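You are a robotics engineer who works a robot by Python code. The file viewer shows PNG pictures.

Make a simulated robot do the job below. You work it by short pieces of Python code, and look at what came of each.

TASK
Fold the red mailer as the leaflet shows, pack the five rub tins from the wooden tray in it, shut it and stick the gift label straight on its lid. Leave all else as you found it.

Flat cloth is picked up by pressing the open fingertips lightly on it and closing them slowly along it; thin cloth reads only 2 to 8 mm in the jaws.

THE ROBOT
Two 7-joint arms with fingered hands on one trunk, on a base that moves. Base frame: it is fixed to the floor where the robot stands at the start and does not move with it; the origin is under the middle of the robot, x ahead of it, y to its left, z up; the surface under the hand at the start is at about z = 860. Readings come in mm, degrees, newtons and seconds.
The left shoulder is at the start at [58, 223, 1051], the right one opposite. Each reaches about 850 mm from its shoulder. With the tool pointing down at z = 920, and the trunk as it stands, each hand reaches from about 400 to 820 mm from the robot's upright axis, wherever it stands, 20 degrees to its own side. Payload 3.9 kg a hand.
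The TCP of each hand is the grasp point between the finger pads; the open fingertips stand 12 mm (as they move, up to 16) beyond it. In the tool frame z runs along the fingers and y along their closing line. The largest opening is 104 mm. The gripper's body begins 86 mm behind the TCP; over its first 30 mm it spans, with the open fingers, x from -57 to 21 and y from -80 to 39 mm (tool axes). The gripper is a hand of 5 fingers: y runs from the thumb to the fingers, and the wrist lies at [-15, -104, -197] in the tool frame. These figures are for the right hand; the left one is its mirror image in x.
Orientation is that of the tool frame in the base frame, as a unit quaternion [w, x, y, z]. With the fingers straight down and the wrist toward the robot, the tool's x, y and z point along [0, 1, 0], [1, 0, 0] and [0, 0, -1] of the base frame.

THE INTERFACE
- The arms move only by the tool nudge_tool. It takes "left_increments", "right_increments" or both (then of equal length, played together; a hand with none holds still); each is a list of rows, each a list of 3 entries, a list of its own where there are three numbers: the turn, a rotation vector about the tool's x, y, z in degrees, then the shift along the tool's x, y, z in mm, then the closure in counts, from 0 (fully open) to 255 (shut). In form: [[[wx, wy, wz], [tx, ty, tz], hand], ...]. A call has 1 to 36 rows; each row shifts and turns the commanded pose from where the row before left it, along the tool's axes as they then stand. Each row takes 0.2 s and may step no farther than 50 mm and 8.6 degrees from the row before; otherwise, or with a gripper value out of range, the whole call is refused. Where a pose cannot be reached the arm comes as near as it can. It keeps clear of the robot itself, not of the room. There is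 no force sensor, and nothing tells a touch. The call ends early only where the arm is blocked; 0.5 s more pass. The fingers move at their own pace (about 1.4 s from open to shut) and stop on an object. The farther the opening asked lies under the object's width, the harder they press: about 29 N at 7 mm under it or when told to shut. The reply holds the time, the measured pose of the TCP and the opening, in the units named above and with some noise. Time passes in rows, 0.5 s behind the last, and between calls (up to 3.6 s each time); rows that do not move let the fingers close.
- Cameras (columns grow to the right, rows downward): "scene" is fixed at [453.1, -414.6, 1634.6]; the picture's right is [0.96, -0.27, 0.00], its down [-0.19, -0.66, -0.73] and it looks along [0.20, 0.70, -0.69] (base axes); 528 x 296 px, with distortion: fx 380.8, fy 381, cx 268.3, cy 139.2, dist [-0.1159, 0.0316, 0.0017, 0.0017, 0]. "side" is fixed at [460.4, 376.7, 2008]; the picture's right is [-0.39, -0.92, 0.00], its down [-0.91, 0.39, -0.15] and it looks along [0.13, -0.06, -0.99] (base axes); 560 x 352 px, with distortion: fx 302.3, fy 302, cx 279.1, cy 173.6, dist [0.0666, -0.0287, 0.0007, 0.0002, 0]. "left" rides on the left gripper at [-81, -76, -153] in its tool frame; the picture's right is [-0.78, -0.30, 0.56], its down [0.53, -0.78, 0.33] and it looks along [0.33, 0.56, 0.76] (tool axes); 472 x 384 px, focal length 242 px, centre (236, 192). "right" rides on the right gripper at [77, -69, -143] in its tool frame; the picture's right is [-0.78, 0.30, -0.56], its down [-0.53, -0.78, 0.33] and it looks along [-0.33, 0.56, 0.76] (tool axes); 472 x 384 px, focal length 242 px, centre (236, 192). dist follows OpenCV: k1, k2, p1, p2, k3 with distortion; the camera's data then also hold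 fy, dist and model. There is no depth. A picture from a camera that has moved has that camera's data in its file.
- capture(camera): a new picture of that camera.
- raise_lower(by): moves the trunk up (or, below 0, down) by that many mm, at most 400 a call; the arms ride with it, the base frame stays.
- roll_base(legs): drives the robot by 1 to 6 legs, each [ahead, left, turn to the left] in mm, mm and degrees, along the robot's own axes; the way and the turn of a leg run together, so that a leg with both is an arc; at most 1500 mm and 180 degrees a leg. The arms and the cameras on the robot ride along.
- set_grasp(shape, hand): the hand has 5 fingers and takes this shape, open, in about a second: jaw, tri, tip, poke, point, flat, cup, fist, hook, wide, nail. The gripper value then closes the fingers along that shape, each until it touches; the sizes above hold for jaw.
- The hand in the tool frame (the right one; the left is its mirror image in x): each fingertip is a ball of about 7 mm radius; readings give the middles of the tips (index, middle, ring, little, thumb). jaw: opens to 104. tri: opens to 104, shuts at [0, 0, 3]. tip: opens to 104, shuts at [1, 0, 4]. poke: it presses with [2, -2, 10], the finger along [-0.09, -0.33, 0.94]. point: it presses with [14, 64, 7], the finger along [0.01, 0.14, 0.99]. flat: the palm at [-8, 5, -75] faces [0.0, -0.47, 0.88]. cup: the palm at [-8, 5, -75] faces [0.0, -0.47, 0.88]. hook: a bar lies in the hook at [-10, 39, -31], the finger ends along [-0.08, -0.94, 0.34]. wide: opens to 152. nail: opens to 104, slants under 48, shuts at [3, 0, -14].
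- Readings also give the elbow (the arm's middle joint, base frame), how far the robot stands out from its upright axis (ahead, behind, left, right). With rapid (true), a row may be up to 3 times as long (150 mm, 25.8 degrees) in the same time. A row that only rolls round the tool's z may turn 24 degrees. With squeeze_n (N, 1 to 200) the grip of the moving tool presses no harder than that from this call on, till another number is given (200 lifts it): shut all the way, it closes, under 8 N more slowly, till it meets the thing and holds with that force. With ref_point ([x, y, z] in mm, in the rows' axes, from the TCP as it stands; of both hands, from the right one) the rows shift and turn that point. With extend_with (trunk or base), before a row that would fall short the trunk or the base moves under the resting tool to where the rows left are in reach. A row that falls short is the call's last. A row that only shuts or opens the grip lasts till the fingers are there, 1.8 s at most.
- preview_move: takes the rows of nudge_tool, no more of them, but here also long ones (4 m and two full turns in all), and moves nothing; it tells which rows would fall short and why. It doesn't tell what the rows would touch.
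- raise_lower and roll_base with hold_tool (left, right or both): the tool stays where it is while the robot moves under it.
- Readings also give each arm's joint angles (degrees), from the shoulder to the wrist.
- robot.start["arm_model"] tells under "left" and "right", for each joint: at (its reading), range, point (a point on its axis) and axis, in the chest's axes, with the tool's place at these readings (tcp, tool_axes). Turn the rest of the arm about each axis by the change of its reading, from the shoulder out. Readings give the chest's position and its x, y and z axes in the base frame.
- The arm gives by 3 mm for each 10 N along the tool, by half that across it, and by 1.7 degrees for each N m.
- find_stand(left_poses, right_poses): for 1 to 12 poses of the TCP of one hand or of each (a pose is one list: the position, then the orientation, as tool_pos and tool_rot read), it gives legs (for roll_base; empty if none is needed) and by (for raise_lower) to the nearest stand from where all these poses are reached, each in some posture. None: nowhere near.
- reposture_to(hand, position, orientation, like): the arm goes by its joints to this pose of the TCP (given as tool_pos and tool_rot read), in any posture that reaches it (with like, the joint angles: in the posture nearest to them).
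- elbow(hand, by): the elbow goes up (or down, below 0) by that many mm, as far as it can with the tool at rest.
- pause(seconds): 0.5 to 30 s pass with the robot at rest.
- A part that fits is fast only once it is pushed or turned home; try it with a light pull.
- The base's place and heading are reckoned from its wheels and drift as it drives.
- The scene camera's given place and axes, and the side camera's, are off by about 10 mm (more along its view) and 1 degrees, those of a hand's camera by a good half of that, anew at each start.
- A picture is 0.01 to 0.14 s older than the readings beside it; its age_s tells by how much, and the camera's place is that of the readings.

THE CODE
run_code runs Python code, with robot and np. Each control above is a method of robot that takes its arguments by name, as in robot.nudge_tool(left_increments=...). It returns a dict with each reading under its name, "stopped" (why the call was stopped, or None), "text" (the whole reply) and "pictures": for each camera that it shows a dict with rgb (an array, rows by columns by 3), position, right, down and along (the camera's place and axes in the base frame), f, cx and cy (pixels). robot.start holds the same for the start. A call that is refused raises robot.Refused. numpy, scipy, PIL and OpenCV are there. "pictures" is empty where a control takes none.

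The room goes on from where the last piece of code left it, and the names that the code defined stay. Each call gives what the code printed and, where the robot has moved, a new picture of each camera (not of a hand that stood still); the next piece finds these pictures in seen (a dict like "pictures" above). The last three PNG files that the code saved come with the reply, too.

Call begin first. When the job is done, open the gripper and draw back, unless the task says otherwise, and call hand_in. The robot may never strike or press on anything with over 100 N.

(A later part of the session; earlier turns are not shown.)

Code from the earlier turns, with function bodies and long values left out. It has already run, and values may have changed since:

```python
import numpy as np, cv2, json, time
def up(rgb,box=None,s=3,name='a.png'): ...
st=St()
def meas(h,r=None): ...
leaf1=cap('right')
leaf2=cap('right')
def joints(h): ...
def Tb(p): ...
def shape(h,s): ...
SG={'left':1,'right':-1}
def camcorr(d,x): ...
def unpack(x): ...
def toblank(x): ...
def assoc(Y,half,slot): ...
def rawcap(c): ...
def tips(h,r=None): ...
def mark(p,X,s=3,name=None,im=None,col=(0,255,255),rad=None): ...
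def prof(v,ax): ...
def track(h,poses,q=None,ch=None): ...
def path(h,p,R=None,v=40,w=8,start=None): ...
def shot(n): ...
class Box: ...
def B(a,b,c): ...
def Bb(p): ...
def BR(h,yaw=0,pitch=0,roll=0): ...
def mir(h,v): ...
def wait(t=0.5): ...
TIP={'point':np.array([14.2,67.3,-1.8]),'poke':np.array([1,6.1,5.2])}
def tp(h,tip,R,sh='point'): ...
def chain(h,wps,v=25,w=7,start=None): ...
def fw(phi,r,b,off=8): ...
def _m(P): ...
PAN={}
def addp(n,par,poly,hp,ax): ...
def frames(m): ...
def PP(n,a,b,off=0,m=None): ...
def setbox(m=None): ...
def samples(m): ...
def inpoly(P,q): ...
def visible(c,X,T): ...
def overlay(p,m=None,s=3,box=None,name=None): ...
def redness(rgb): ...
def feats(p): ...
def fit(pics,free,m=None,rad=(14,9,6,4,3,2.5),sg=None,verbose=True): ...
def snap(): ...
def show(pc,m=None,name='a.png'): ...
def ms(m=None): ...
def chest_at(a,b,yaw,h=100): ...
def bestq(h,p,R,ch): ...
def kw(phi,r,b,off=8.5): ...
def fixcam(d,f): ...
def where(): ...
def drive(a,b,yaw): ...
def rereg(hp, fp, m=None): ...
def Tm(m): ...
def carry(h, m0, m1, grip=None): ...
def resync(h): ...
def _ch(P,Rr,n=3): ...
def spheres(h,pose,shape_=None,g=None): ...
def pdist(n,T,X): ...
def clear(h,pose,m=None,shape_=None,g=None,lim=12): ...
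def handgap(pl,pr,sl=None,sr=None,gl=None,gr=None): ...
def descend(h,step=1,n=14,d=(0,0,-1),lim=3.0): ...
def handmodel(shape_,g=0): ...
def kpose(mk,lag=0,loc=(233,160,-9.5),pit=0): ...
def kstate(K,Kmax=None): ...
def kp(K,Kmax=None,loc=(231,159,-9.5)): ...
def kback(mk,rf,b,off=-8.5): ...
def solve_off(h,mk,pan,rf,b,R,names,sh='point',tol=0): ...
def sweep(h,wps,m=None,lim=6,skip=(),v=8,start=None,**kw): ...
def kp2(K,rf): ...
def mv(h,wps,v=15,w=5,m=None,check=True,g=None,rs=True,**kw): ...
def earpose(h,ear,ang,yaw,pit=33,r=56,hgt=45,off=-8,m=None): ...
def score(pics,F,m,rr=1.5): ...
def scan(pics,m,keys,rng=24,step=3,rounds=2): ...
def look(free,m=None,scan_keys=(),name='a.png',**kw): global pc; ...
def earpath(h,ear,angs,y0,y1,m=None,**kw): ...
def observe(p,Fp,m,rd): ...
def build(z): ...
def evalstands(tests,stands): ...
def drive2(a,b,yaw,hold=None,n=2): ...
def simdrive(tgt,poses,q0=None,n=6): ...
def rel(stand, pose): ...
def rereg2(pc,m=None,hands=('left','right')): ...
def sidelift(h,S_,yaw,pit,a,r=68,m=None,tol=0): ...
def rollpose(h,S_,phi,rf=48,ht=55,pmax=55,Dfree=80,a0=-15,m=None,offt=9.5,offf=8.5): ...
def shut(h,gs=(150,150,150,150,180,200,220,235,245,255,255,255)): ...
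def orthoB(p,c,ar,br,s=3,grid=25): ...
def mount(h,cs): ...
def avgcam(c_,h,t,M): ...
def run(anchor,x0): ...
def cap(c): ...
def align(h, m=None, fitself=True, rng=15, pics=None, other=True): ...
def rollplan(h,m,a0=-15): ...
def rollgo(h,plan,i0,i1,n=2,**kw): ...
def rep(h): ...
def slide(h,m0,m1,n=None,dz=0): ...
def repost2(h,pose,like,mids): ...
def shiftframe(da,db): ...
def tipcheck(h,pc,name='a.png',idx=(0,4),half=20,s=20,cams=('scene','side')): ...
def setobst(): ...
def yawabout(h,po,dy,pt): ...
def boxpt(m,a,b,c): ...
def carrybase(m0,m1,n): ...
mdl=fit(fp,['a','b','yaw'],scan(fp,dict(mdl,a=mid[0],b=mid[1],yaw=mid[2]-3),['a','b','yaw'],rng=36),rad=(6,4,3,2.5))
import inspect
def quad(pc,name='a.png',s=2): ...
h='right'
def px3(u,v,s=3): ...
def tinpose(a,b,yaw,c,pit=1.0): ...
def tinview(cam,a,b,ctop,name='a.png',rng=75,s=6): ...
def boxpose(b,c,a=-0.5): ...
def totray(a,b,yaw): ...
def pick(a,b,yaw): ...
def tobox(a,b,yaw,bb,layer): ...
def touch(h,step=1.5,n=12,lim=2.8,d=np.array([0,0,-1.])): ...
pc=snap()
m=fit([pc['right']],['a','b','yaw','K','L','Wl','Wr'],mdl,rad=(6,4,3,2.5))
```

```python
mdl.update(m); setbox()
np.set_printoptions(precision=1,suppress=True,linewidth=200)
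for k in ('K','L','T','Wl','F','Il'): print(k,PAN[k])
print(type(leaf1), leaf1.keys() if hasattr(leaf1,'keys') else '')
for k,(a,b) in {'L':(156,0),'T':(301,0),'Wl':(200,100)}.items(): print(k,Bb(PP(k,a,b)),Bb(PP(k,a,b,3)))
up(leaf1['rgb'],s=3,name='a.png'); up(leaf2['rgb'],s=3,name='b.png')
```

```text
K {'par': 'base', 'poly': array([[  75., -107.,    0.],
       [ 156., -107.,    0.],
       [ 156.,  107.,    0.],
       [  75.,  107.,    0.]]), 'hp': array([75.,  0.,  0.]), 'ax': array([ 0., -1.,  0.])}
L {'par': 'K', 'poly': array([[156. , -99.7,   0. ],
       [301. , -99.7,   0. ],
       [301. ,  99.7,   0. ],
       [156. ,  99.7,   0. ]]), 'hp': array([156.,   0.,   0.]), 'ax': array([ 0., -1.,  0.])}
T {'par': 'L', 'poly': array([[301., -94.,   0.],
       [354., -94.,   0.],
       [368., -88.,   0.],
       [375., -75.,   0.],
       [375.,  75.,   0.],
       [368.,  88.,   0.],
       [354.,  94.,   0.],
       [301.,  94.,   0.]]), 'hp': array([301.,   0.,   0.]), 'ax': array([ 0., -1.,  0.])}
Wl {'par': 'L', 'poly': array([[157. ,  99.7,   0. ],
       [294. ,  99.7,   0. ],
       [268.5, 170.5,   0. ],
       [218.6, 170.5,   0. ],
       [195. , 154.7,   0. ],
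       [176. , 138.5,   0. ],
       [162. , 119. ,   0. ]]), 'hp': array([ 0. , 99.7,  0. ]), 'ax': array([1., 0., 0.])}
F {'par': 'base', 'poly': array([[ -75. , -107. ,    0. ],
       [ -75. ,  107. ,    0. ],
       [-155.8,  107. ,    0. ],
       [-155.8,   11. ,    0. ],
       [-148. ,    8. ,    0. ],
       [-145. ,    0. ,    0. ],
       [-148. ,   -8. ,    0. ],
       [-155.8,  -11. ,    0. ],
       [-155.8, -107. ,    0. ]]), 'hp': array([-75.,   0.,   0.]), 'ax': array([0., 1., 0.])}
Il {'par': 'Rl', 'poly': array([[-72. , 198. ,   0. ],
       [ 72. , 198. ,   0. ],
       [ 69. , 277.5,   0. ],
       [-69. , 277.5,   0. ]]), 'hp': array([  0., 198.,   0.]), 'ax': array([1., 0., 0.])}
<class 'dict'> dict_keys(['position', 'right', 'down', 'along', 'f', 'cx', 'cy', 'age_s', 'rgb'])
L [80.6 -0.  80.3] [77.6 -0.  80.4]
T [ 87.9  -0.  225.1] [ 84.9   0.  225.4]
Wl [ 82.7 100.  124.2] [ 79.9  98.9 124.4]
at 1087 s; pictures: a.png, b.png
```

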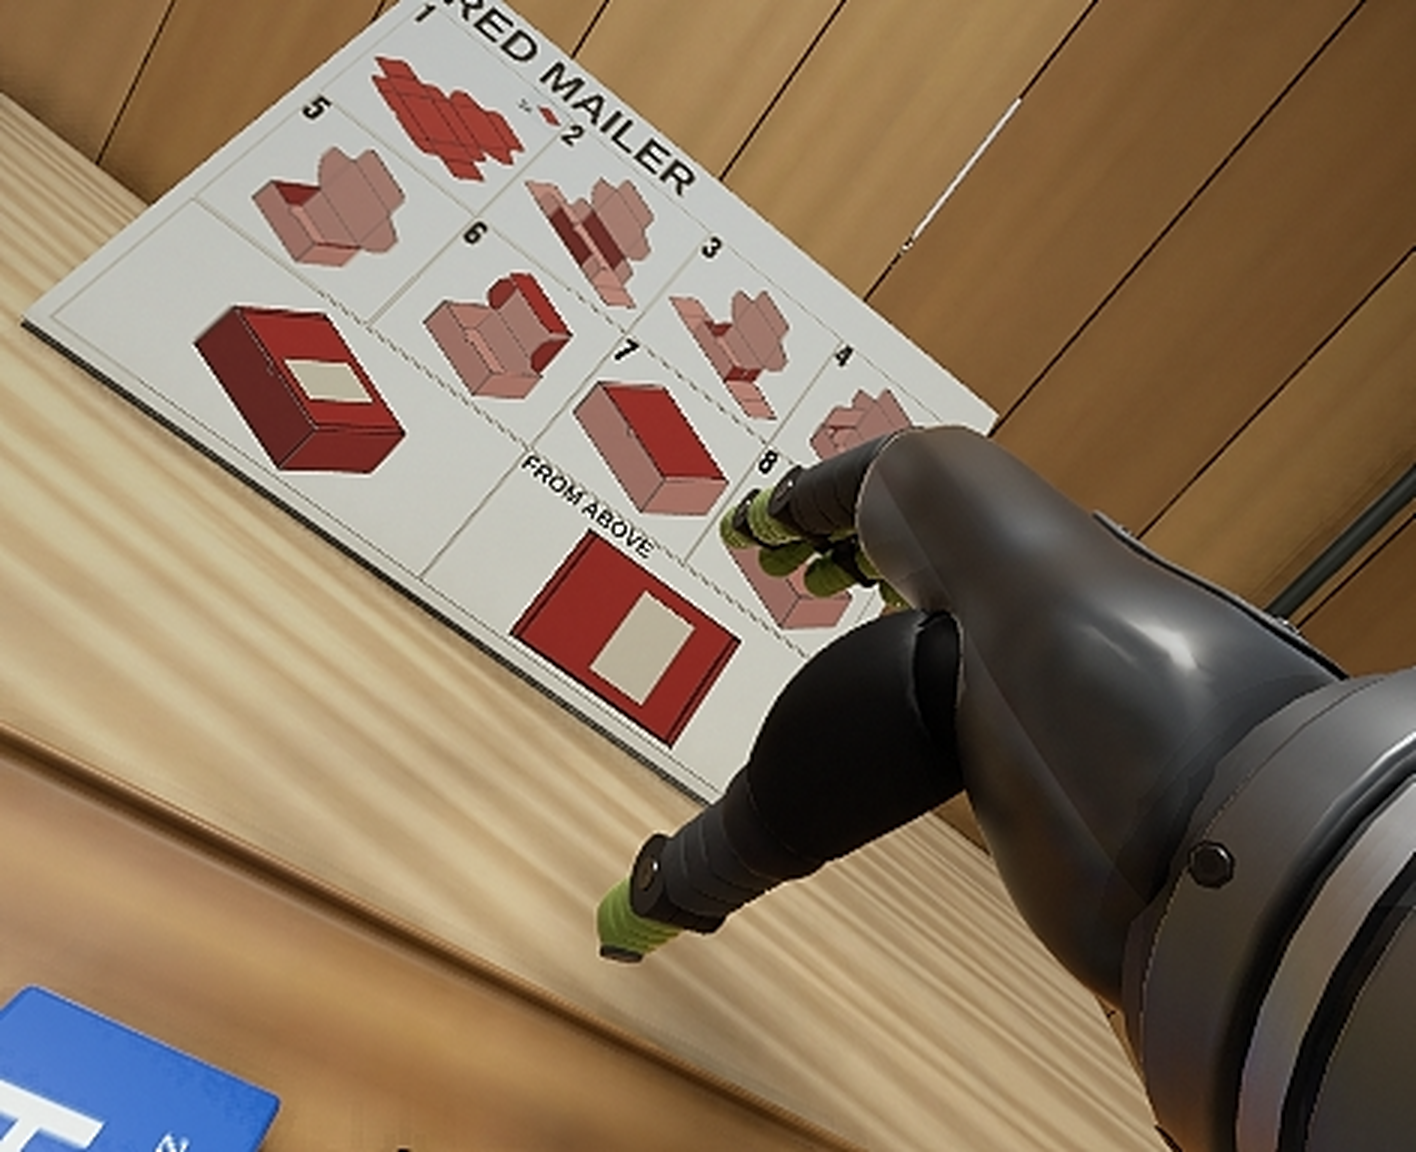

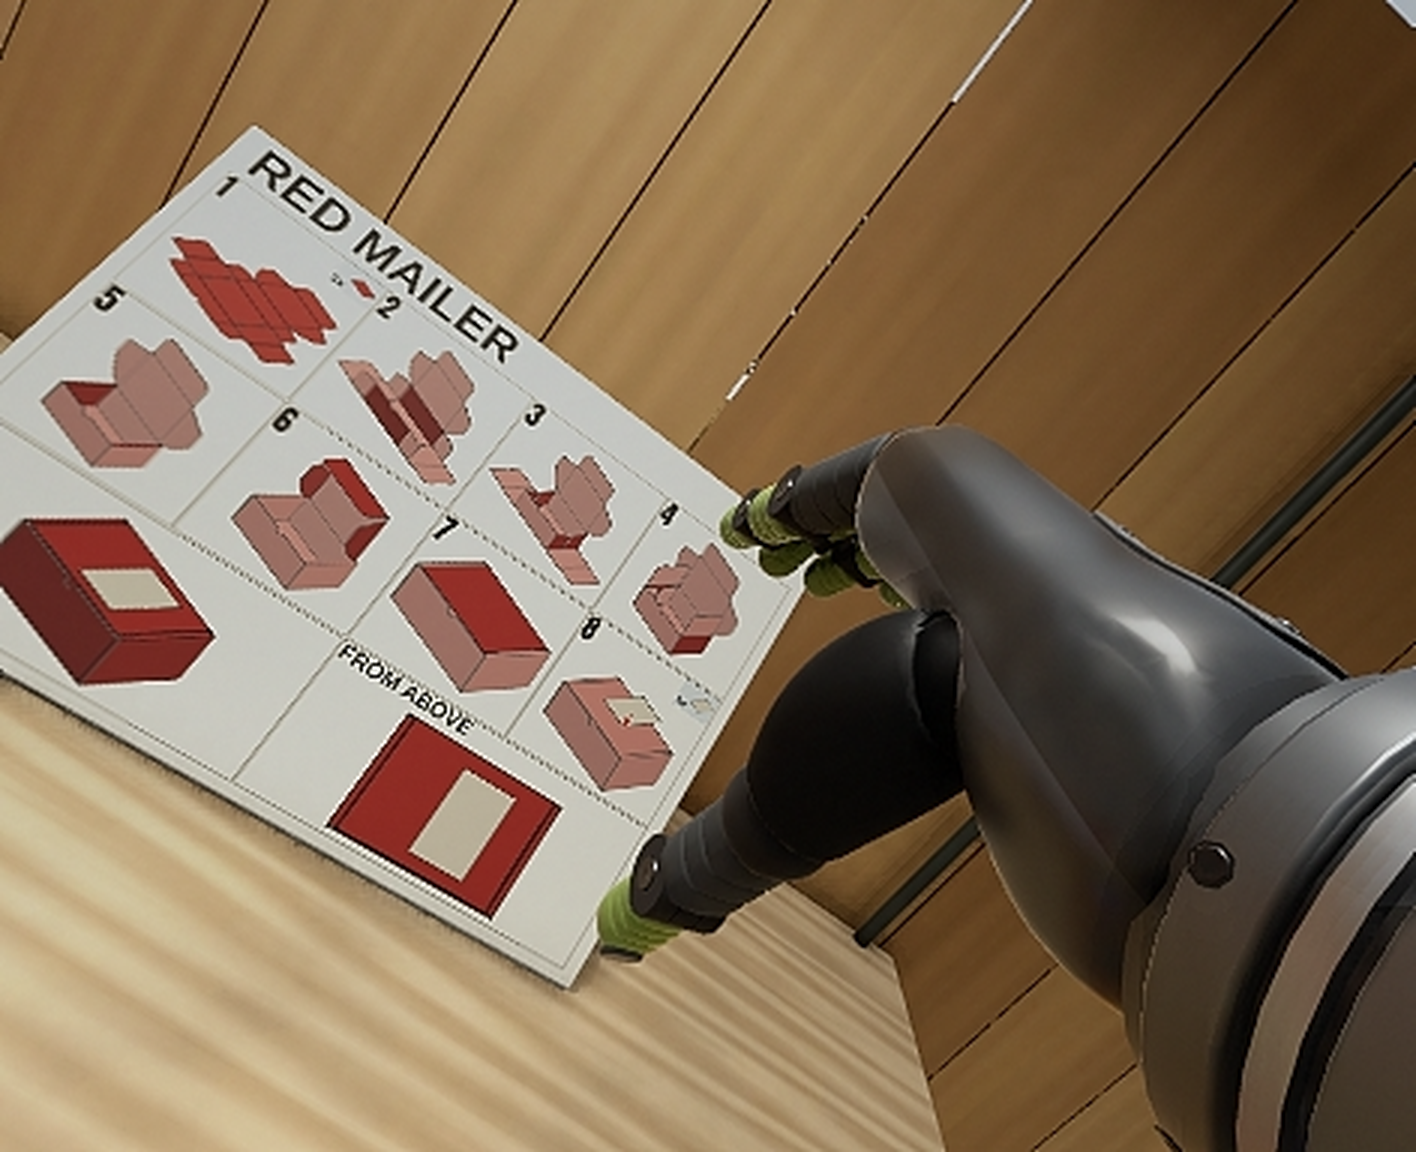

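```python
print([l for l in st.last['text'].split('\n') if 'trunk' in l or 'chest' in l] if 'text' in st.last else st.last.keys())
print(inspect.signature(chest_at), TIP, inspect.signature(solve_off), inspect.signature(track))
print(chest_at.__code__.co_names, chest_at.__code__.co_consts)
print(joints('left'),joints('right'))
for j in robot.start['arm_model']['right']['joints'] if 'joints' in robot.start['arm_model']['right'] else []: print(j['range'])
print(robot.start['arm_model']['right'].keys())
```

```text
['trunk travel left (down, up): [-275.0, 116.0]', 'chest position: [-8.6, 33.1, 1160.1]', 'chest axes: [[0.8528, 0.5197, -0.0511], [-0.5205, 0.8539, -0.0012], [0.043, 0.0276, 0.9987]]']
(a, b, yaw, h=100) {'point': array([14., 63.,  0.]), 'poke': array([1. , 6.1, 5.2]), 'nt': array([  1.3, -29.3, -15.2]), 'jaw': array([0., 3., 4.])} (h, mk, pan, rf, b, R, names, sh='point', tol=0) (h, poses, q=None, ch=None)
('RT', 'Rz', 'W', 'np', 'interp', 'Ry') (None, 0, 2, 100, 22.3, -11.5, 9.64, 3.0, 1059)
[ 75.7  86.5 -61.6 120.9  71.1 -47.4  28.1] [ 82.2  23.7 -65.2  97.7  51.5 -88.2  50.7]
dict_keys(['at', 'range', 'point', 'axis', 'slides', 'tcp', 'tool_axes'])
at 1087 s; pictures: none, as the robot has not moved
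```

```python
am=robot.start['arm_model']['right']; print(np.array(am['range']))
def flappose(h,w,yaw,pitch,roll=0,s=255,r=55,m=None,off=-8.5):
    m=dict(m or mdl); k='Wl' if h=='left' else 'Wr'; m[k]=w
    tip=PP(k,s,SG[h]*(99.7+r),off,m); R=BR(h,yaw,pitch,roll); return tp(h,tip,R),m
def standfor(d,side=0,dy=0):
    p=Tb(B(-d,side,0)); return (round(p[0]),round(p[1]),round(mdl['yaw']+dy,1))
for pit in (35,45,55):
  print('pitch',pit)
  for w,y in ((0,80),(30,72),(60,62),(90,52),(110,46),(130,42)):
    po,m_=flappose('right',w,y,pit); print(w,y,Bb(po[0]),clear('right',po,m_,shape_='point',g=0,lim=10))
for pit in (35,50):
  tests=[('right',flappose('right',w,y,pit)[0]) for w,y in ((0,80),(60,62),(130,42))]+[('left',(B(0,25,42),BR('left',35,10)))]
  for hh in (100,180):
    evalstands(tests,[standfor(d)+(hh,) for d in (520,580,640)])
```

```text
[[ -66.  170.]
 [ -23.  147.]
 [-147.  147.]
 [   2.  144.]
 [-164.  164.]
 [-115.  115.]
 [-172.  172.]]
pitch 35
0 80 [  98.9 -208.   142.6] {'Wr': (-3.6, 6)}
30 72 [  62.8 -205.   144. ] {'Wr': (0.1, 9)}
60 62 [  30.4 -186.7  145.2] {'Wr': (0.1, 9)}
90 52 [   9.9 -157.5  145.8] {'Wr': (0.1, 9)}
110 46 [   5.2 -135.7  145.8] {'Wr': (0.1, 9)}
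130 42 [   9.  -115.8  145.4] {'Wr': (0.1, 9)}
pitch 45
0 80 [ 100.1 -201.   134.2] {'Wr': (-3.8, 6)}
30 72 [  65.  -198.3  135.6] {'Wr': (0.1, 9)}
60 62 [  33.7 -180.5  136.8] {'Wr': (0.1, 9)}
90 52 [  14.2 -151.9  137.4] {'Wr': (0.1, 9)}
110 46 [  10.1 -130.6  137.4] {'Wr': (0.1, 9)}
130 42 [  14.3 -111.1  137. ] {'Wr': (0.1, 9)}
pitch 55
0 80 [ 101.5 -192.7  127.1] {'Wr': (-4.0, 6)}
30 72 [  67.6 -190.3  128.6] {'Wr': (0.1, 9)}
60 62 [  37.6 -173.   129.7] {'Wr': (0.1, 9)}
90 52 [  19.4 -145.3  130.3] {'Wr': (0.1, 9)}
110 46 [  16.  -124.6  130.3] {'Wr': (0.1, 9)}
130 42 [  20.5 -105.4  129.9] {'Wr': (0.1, 9)}
(-454, -395, 28.3, 100) [(27, 43), (52, 92), (28, 116), (38, 106)]
(-507, -423, 28.3, 100) [None, (52, 75), (42, 102), (52, 92)]
(-560, -452, 28.3, 100) [None, (47, 52), (58, 86), (45, 75)]
(-454, -395, 28.3, 180) [(27, 35), (56, 88), (32, 112), (43, 101)]
(-507, -423, 28.3, 180) [None, (53, 70), (46, 98), (50, 86)]
(-560, -452, 28.3, 180) [None, (44, 46), (62, 82), (43, 69)]
(-454, -395, 28.3, 100) [(24, 36), (55, 89), (30, 114), (38, 106)]
(-507, -423, 28.3, 100) [None, (50, 72), (44, 100), (52, 92)]
(-560, -452, 28.3, 100) [None, (44, 49), (59, 85), (45, 75)]
(-454, -395, 28.3, 180) [None, (50, 82), (37, 107), (43, 101)]
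(-507, -423, 28.3, 180) [None, (45, 64), (51, 93), (50, 86)]
(-560, -452, 28.3, 180) [None, (34, 36), (63, 77), (43, 69)]
at 1087 s; pictures: none, as the robot has not moved
```

```python
for y in (50,58):
  for off,r_,s_ in ((-22,62,255),(-28,62,255),(-22,66,260),(-16,66,260)):
    po,m_=flappose('right',-2,y,40,r=r_,s=s_,off=off); print(y,off,r_,Bb(po[0]),clear('right',po,m_,shape_='point',g=0,lim=15),'wrist',Tb(po[0]+po[1]@[-15,-104,-197]))
for w in (15,30,45,60,90,130,140):
    po,m_=flappose('right',w,50 if w<100 else 45,40,r=58); print(w,clear('right',po,m_,shape_='point',g=0,lim=15))
tests=[('right',flappose('right',w,y,40,off=o)[0]) for w,y,o in ((0,55,-25),(60,50,-8),(130,45,-8))]+[('left',(B(0,25,42),BR('left',35,10)))]
tests+=[('left',flappose('left',w,y,40,off=o)[0]) for w,y,o in ((20,55,-25),(60,50,-8),(130,45,-8))]+[('right',(B(0,-25,42),BR('right',35,10)))]
evalstands(tests,[standfor(d)+(hh,) for hh in (100,160) for d in (520,545,570)])
for w,y,o in ((0,55,-25),(60,50,-8),(90,50,-8),(130,45,-8)):
    print(w,[handgap((B(0,bb,42),BR('left',yy,10)),flappose('right',w,y,40,off=o)[0],'jaw','point',255,0) for yy,bb in ((20,25),(35,25),(50,25),(35,10))])
print([clear('left',(B(0,bb,42),BR('left',yy,10)),shape_='jaw',g=255,lim=25) for yy,bb in ((20,25),(35,25),(50,25),(35,10))])
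```

```text
50 -22 62 [  89.4 -206.9  137.5] {'Wr': (0.6, 5)} wrist [ 153.3 -492.9  223.5]
50 -28 62 [  95.4 -206.7  137.1] {'Wr': (5.4, 5)} wrist [ 158.5 -489.9  223.2]
50 -22 66 [  89.8 -210.9  142.4] {'Wr': (4.3, 6)} wrist [ 155.6 -496.3  228.5]
50 -16 66 [  83.8 -211.1  142.7] {'Wr': (-0.8, 6)} wrist [ 150.4 -499.3  228.8]
58 -22 62 [  96.  -209.2  137.5] {'Wr': (3.5, 5)} wrist [ 189.1 -493.7  223.5]
58 -28 62 [ 102.  -209.   137.1] {'Wr': (8.4, 5)} wrist [ 194.2 -490.6  223.2]
58 -22 66 [  96.4 -213.2  142.4] {'Wr': (6.1, 6)} wrist [ 191.3 -497.   228.5]
58 -16 66 [  90.4 -213.4  142.7] {'Wr': (1.0, 6)} wrist [ 186.1 -500.   228.8]
15 {'Wr': (-7.0, 6)}
30 {'Wr': (-3.6, 6)}
45 {'Wr': (-0.1, 6)}
60 {'Wr': (0.1, 9)}
90 {'Wr': (0.1, 9)}
130 {'Wr': (0.1, 9)}
140 {'Wr': (0.1, 9)}
(-454, -395, 28.3, 100) [(60, 80), (39, 105), (31, 113), (38, 106), (60, 84), (40, 104), (31, 113), (38, 106)]
(-476, -407, 28.3, 100) [(58, 72), (45, 99), (36, 108), (43, 101), (58, 77), (46, 98), (37, 107), (44, 100)]
(-498, -419, 28.3, 100) [(54, 63), (51, 93), (42, 102), (50, 94), (56, 69), (52, 92), (43, 101), (50, 94)]
(-454, -395, 28.3, 160) [(58, 76), (43, 101), (34, 110), (41, 103), (61, 81), (43, 101), (34, 110), (42, 102)]
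(-476, -407, 28.3, 160) [(54, 68), (49, 95), (40, 104), (47, 97), (57, 73), (49, 95), (40, 104), (47, 97)]
(-498, -419, 28.3, 160) [(51, 59), (55, 89), (46, 98), (52, 91), (54, 65), (55, 89), (46, 98), (51, 90)]
0 [182.9, 183.3, 183.8, 171.2]
60 [140.7, 139.6, 139.8, 126.1]
90 [114.8, 113.6, 113.7, 100.5]
130 [84.4, 83.9, 84.7, 72.7]
[{}, {}, {}, {}]
at 1087 s; pictures: none, as the robot has not moved
```

```python
def tuckpose(h,t,b0=0,r=50,dl=0,m=None,L=None):
    m=dict(m or mdl); m['T']=t
    if L is not None: m['L']=L
    ang=m['K']-90+m['L']+t
    return (PP('T',301+r,b0,0,m),BR(h,0,ang+dl)),m
for b0 in (-10,-60):
  tests=[('right',tuckpose('right',t,b0,dl=dl)[0]) for t,dl in ((0,12),(0,25),(30,10),(60,5),(80,0),(100,0),(105,0))]
  evalstands(tests,[standfor(d)+(hh,) for hh in (100,160,210) for d in (545,600)])
ch=chest_at(*standfor(545),160)
for h_,(p,R) in tests: print(bestq(h_,p,R,ch))
```

```text
(-476, -407, 28.3, 100) [(35, 70), (36, 84), (29, 100), (35, 109), (36, 106), (35, 91), (35, 86)]
(-525, -433, 28.3, 100) [(27, 50), (33, 68), (38, 87), (36, 98), (34, 94), (33, 78), (32, 72)]
(-476, -407, 28.3, 160) [(36, 75), (36, 87), (30, 102), (37, 107), (36, 101), (35, 83), (34, 77)]
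(-525, -433, 28.3, 160) [(29, 57), (34, 71), (38, 88), (36, 95), (33, 89), (31, 69), (30, 62)]
(-476, -407, 28.3, 210) [(37, 78), (36, 88), (34, 101), (37, 103), (35, 95), (33, 74), (32, 67)]
(-525, -433, 28.3, 210) [(30, 59), (34, 73), (37, 88), (35, 91), (32, 83), (29, 59), (26, 50)]
(-476, -407, 28.3, 100) [(36, 76), (37, 89), (32, 105), (29, 115), (33, 111), (41, 96), (42, 91)]
(-525, -433, 28.3, 100) [(35, 57), (40, 73), (40, 92), (41, 103), (40, 99), (38, 83), (38, 77)]
(-476, -407, 28.3, 160) [(37, 81), (37, 92), (33, 107), (32, 112), (38, 106), (41, 88), (41, 82)]
(-525, -433, 28.3, 160) [(37, 63), (42, 77), (42, 94), (42, 100), (38, 94), (38, 75), (24, 68)]
(-476, -407, 28.3, 210) [(39, 83), (38, 93), (36, 106), (36, 108), (41, 100), (40, 79), (39, 73)]
(-525, -433, 28.3, 210) [(38, 65), (42, 78), (45, 93), (41, 96), (37, 88), (36, 65), (24, 57)]
[ 99.5  20.8 -82.2  80.7  54.4 -77.7  61.1]
[ 92.5  24.2 -78.1  92.1  35.5 -77.8  68.1]
[ 77.6  26.3 -69.9 106.6   9.4 -82.1  70.4]
[ 35.7  12.2 -41.6 112.  -40.4 -57.2  53.9]
[ 35.   18.9 -51.9 105.7 -68.2 -54.   83.2]
[  36.8   18.4  -59.7   88.  -101.9  -63.7  115.8]
[  39.4   17.9  -63.6   82.  -106.   -70.   121.5]
at 1087 s; pictures: none, as the robot has not moved
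```

```python
LST=standfor(545); print(LST)
h='right'
pr=rel(LST,(B(-70,-250,210),BR(h,45,40))); print(Tb(pr[0]))
mv(h,[(B(-130,-110,190),BR(h,5,15)),pr],v=30,squeeze_n=200)
shape(h,'point')
drive2(*LST,n=2)
pc=snap(); m=fit([pc['scene'],pc['side']],['a','b','yaw'],mdl,rad=(6,4,3,2.5)); show(pc,m)
```

```text
(-476, -407, 28.3)
[ -51.  -470.9  212. ]
right err [ 0.9  0.6 -0.7] [-0.1 -0.1 -0.3] j [ 51.  85. -47. 117. 126. -21. -40.]
right point [[12.3, 59.1, 2.4], [-9.7, -7.2, -54.6], [-25.5, -10.5, -56.2], [-36.7, -10.1, -60.1], [18.6, 33.0, -25.8]] 0.0
stand [-470.7 -409.1   28.4] []
fit {'a': 3.8, 'b': -149.1, 'yaw': 28.1} n [509, 483] med 0.48
at 1101 s; pictures: scene, right, left, side, a.png
```

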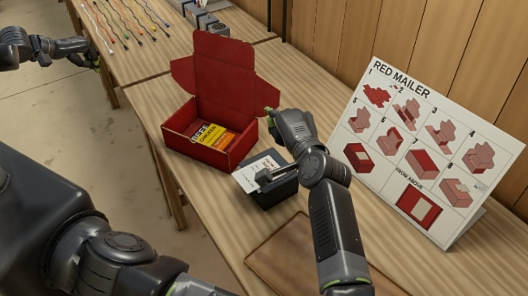

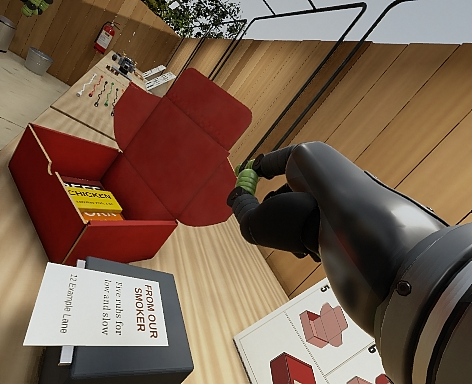

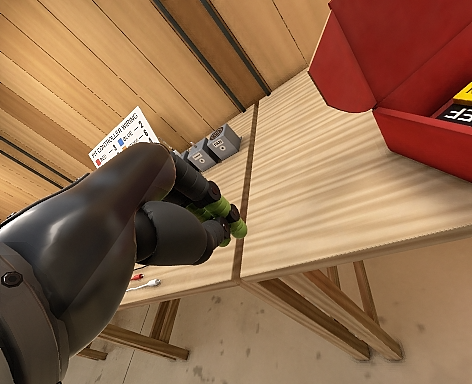

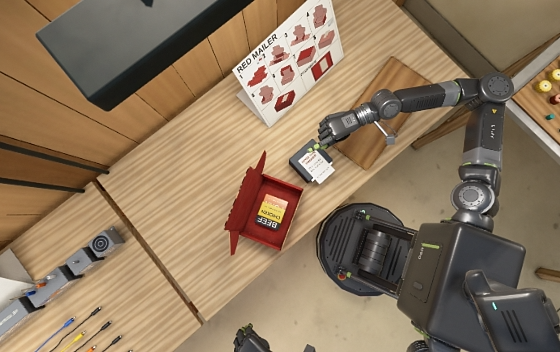

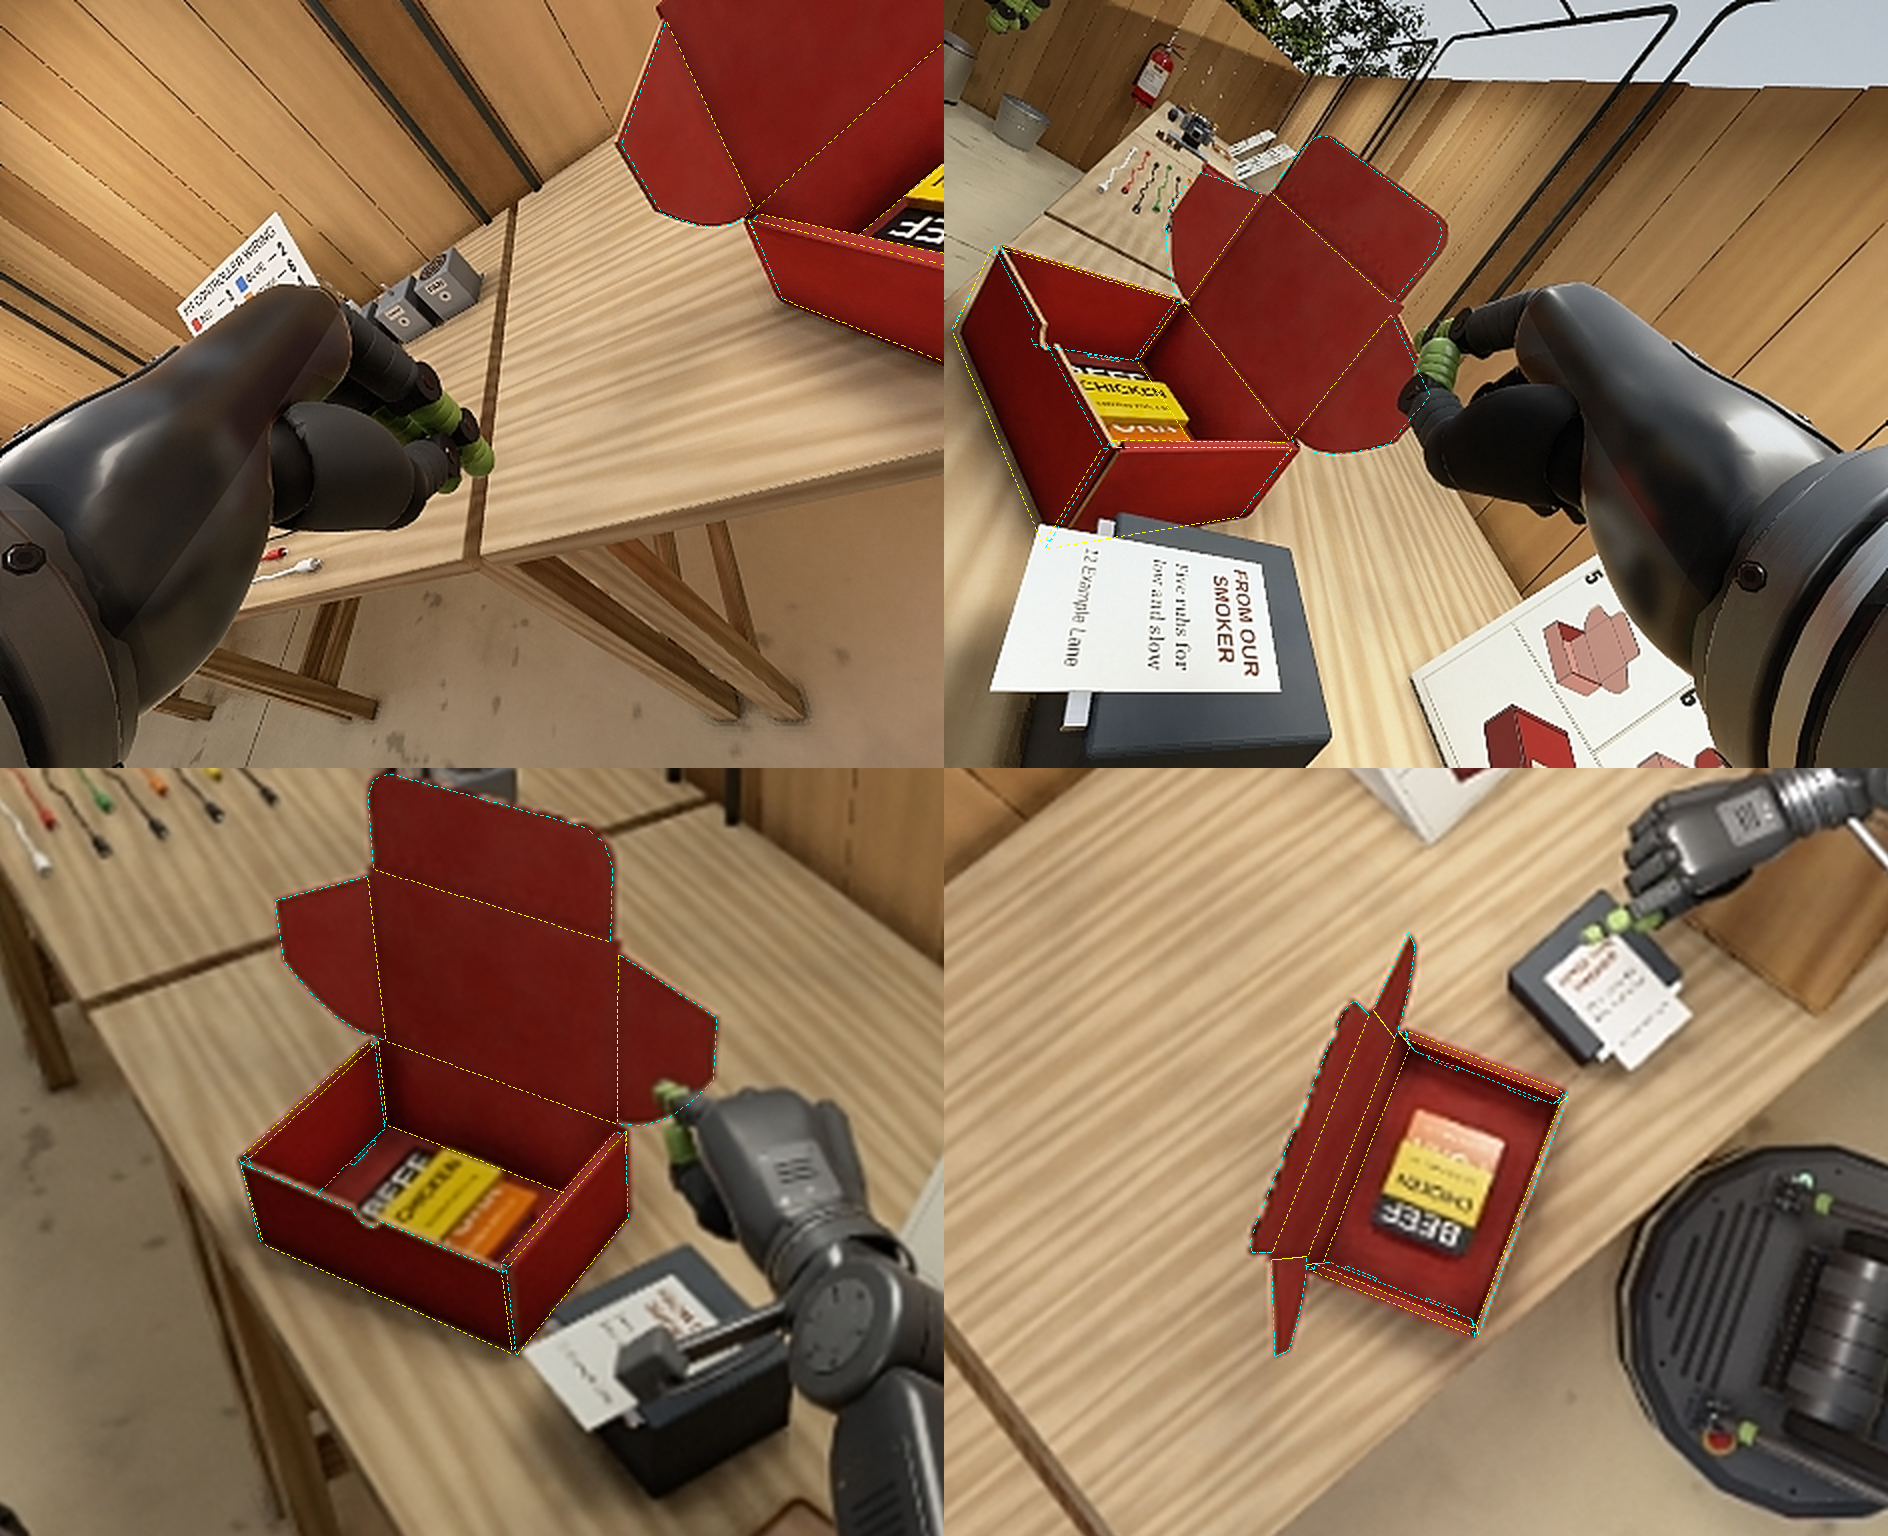

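```python
def tt(h): return np.array([((t-meas(h)[0])@meas(h)[1]).round(1) for t in tips(h)])
print(tt('right'), st.grip)
hm=handmodel('point',0); print(np.array(hm)[[9,19,29,39,49]] if not isinstance(hm,tuple) else [np.array(x)[[9,19,29,39,49]] for x in hm])
wait(1); print(tt('right'))
```

```text
[[ 13.2  59.1   3.1]
 [-10.3  -7.4 -58. ]
 [-25.2  -8.7 -62.8]
 [-37.   -8.9 -67.4]
 [ 17.8  30.8 -27.2]] {'left': 255, 'right': 0}
[[ 14.   63.    0.    7. ]
 [-10.   -7.  -57.    7. ]
 [-25.   -9.  -62.    7. ]
 [-37.  -10.  -66.    7. ]
 [ 17.   31.  -27.    7.5]]
[[ 13.2  59.1   3.1]
 [-10.3  -7.4 -58. ]
 [-25.2  -8.7 -62.8]
 [-37.   -8.9 -67.4]
 [ 17.8  30.8 -27.2]]
at 1104 s; pictures: scene, side
```

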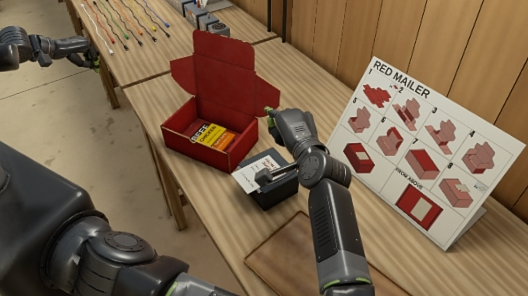

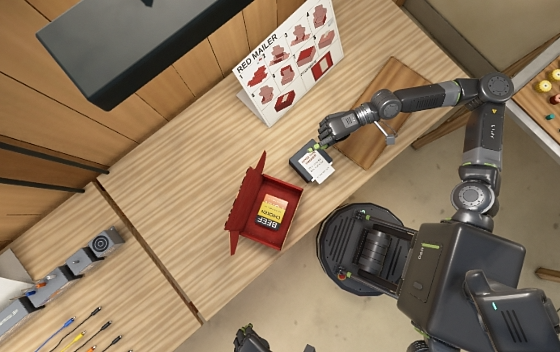

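```python
mdl.update(m); setbox()
h='left'
wps=[(B(-90,130,190),BR(h,25,15)),(B(-10,15,140),BR(h,35,10))]
print(sweep(h,wps,lim=30))
mv(h,wps,v=30)
mdl.update(align('right',rng=15)); setbox()
pc=snap(); show(pc); print(tt('left'))
```

```text
{}
left err [0.5 1.  1.2] [-0.1  0.  -0. ] j [ 81.  31. -71. 104.  56. -66.  37.]
fit {'a': 9.0, 'b': -146.3, 'yaw': 28.4} n [425] med 0.71
fit {'a': 3.9, 'b': -149.5, 'yaw': 28.2} n [464, 426] med 0.48
fit {'a': 10.2, 'b': -143.6} n [411] med 0.55
fix [ 2.7 -4.1 -0.5] coff [-1.2 -2.7  0. ]
[[ -7.5   0.7   2.5]
 [ 10.7   2.9   3.9]
 [ 28.3   3.5  -0.2]
 [ 42.3   5.8 -11.7]
 [  1.2  10.8  -3.8]]
at 1115 s; pictures: scene, left, side, a.png
```

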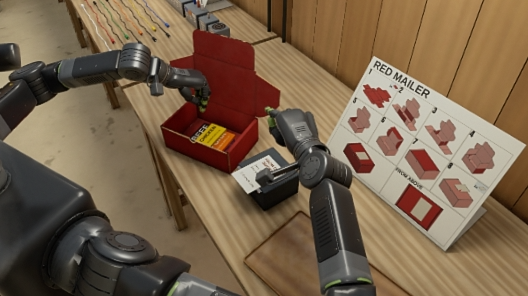

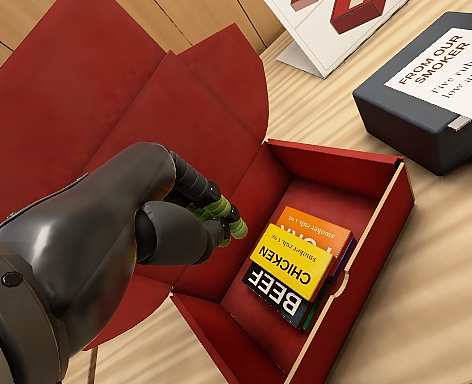

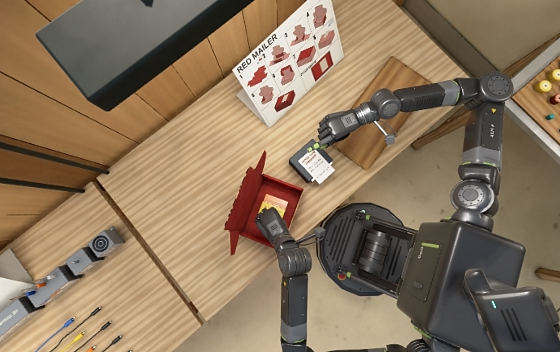

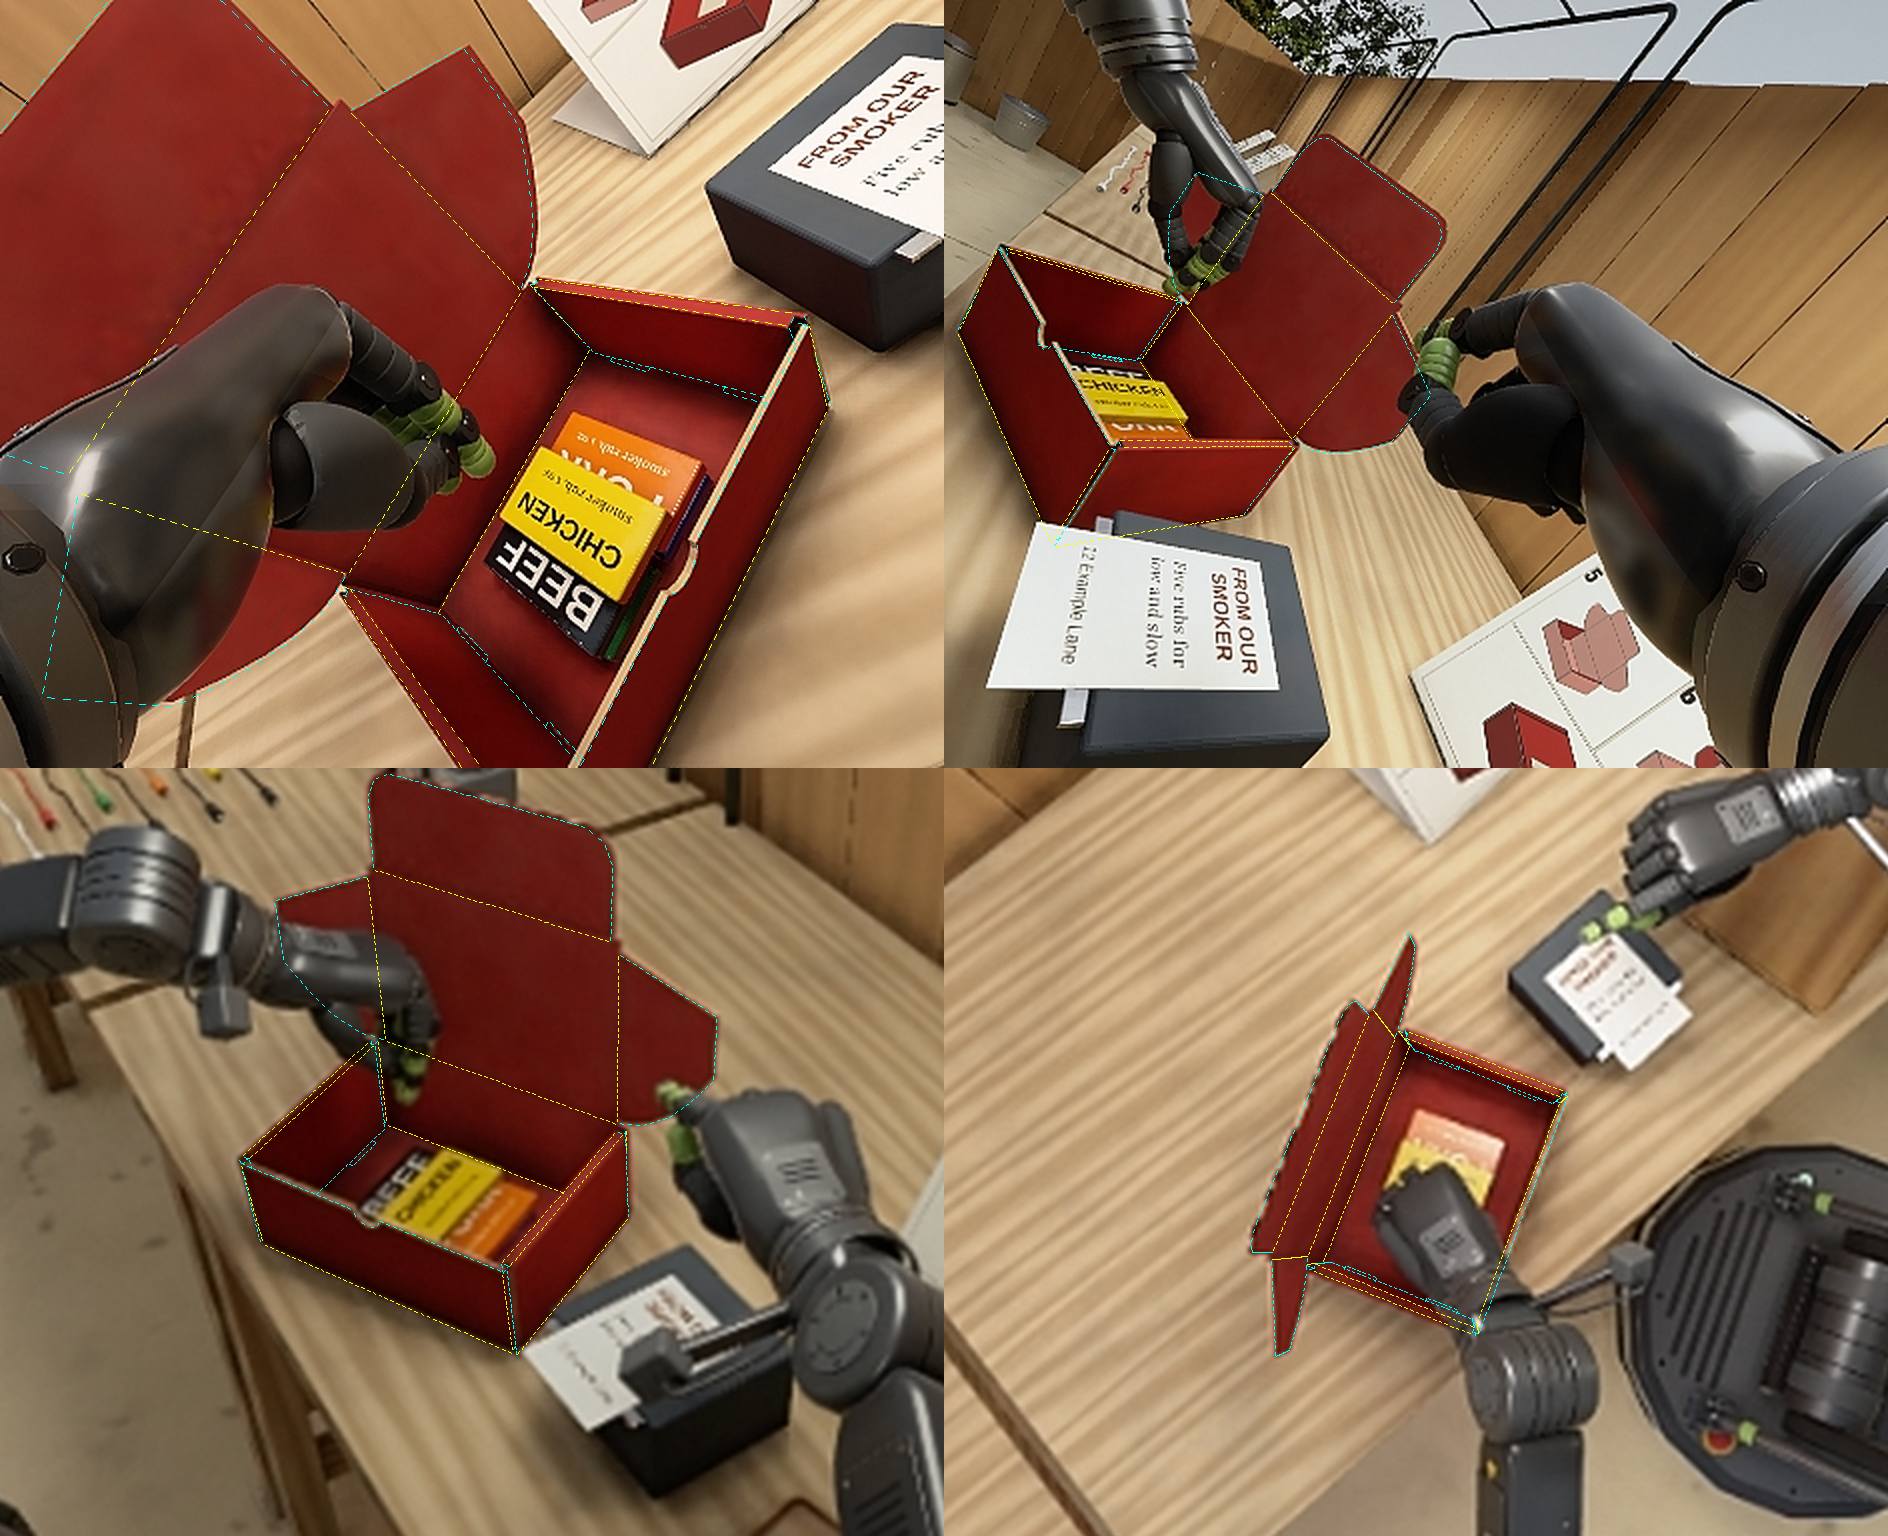

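```python
h='left'
mv(h,[(B(-3,3,100),BR(h,35,8)),(B(-3,3,48),BR(h,35,8))],v=15)
lg=touch(h,n=10,step=2,lim=4.2)
rep(h); c_=cap('left'); up(c_['rgb'],s=2)
```

```text
left err [-0.4 -1.6  0.1] [-0.  -0.1 -0.2] j [ 74.  28. -76.  98.  48. -58.  37.]
[(48.0, 0.8), (46.0, 1.7), (44.0, 3.4), (42.0, 4.1), (40.0, 5.5)] rot err [ 0.3 -0.4 -0.3]
left err [0.6 1.4 5.5] w 0.0 tips [[-5.9, -2.3, 41.1], [4.6, 10.7, 40.5], [5.1, -0.6, 48.6]]
at 1125 s; pictures: scene, left, side, a.png
```

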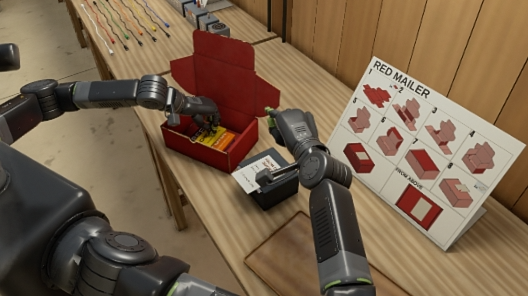

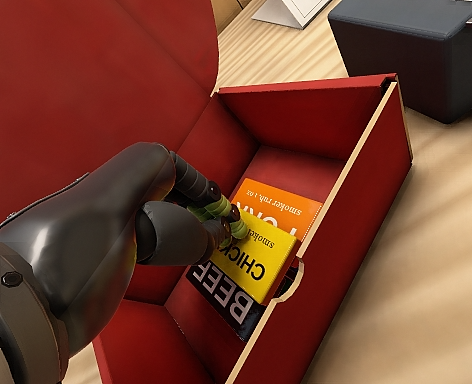

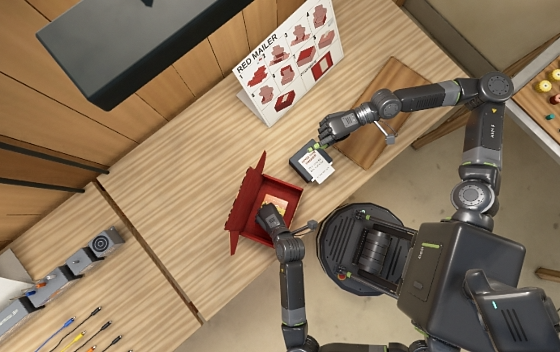

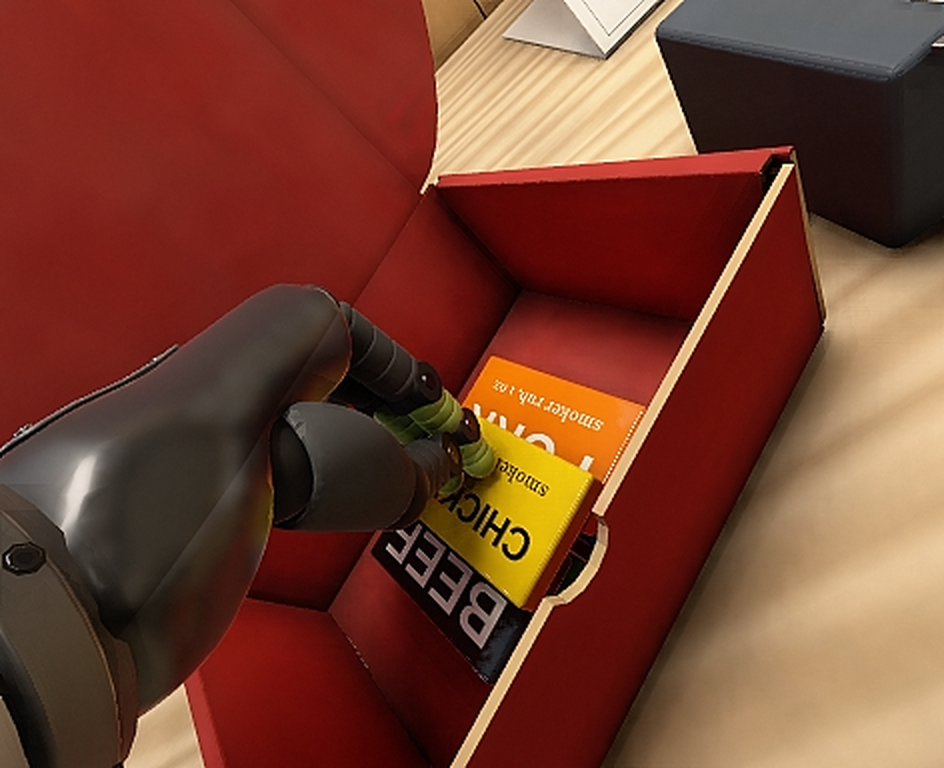

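```python
h='right'
TIP['point']=np.array([13.5,61,1.5])
p1=flappose(h,-2,52,40,r=115,off=-30,s=262)[0]; p2=flappose(h,-2,52,40,r=62,off=-28,s=256)[0]
print(sweep(h,[p1,p2],lim=25,shape_='point',g=0))
mv(h,[p1],v=25); mv(h,[p2],v=12)
pc=snap(); show(pc); print(Bb(tips(h)[0]))
```

```text
{'Wr': (6.4, 5, 30)}
right err [ 2.1  0.3 -0.2] [-0.2  0.1 -0. ] j [ 62.  47. -44.  65. 125. -50. -65.]
right err [-0.6  0.8 -0.1] [-0.2  0.1 -0. ] j [ 61.  46. -48.  73. 122. -41. -58.]
[ 116.  -160.2  176. ]
at 1129 s; pictures: scene, right, side, a.png
```

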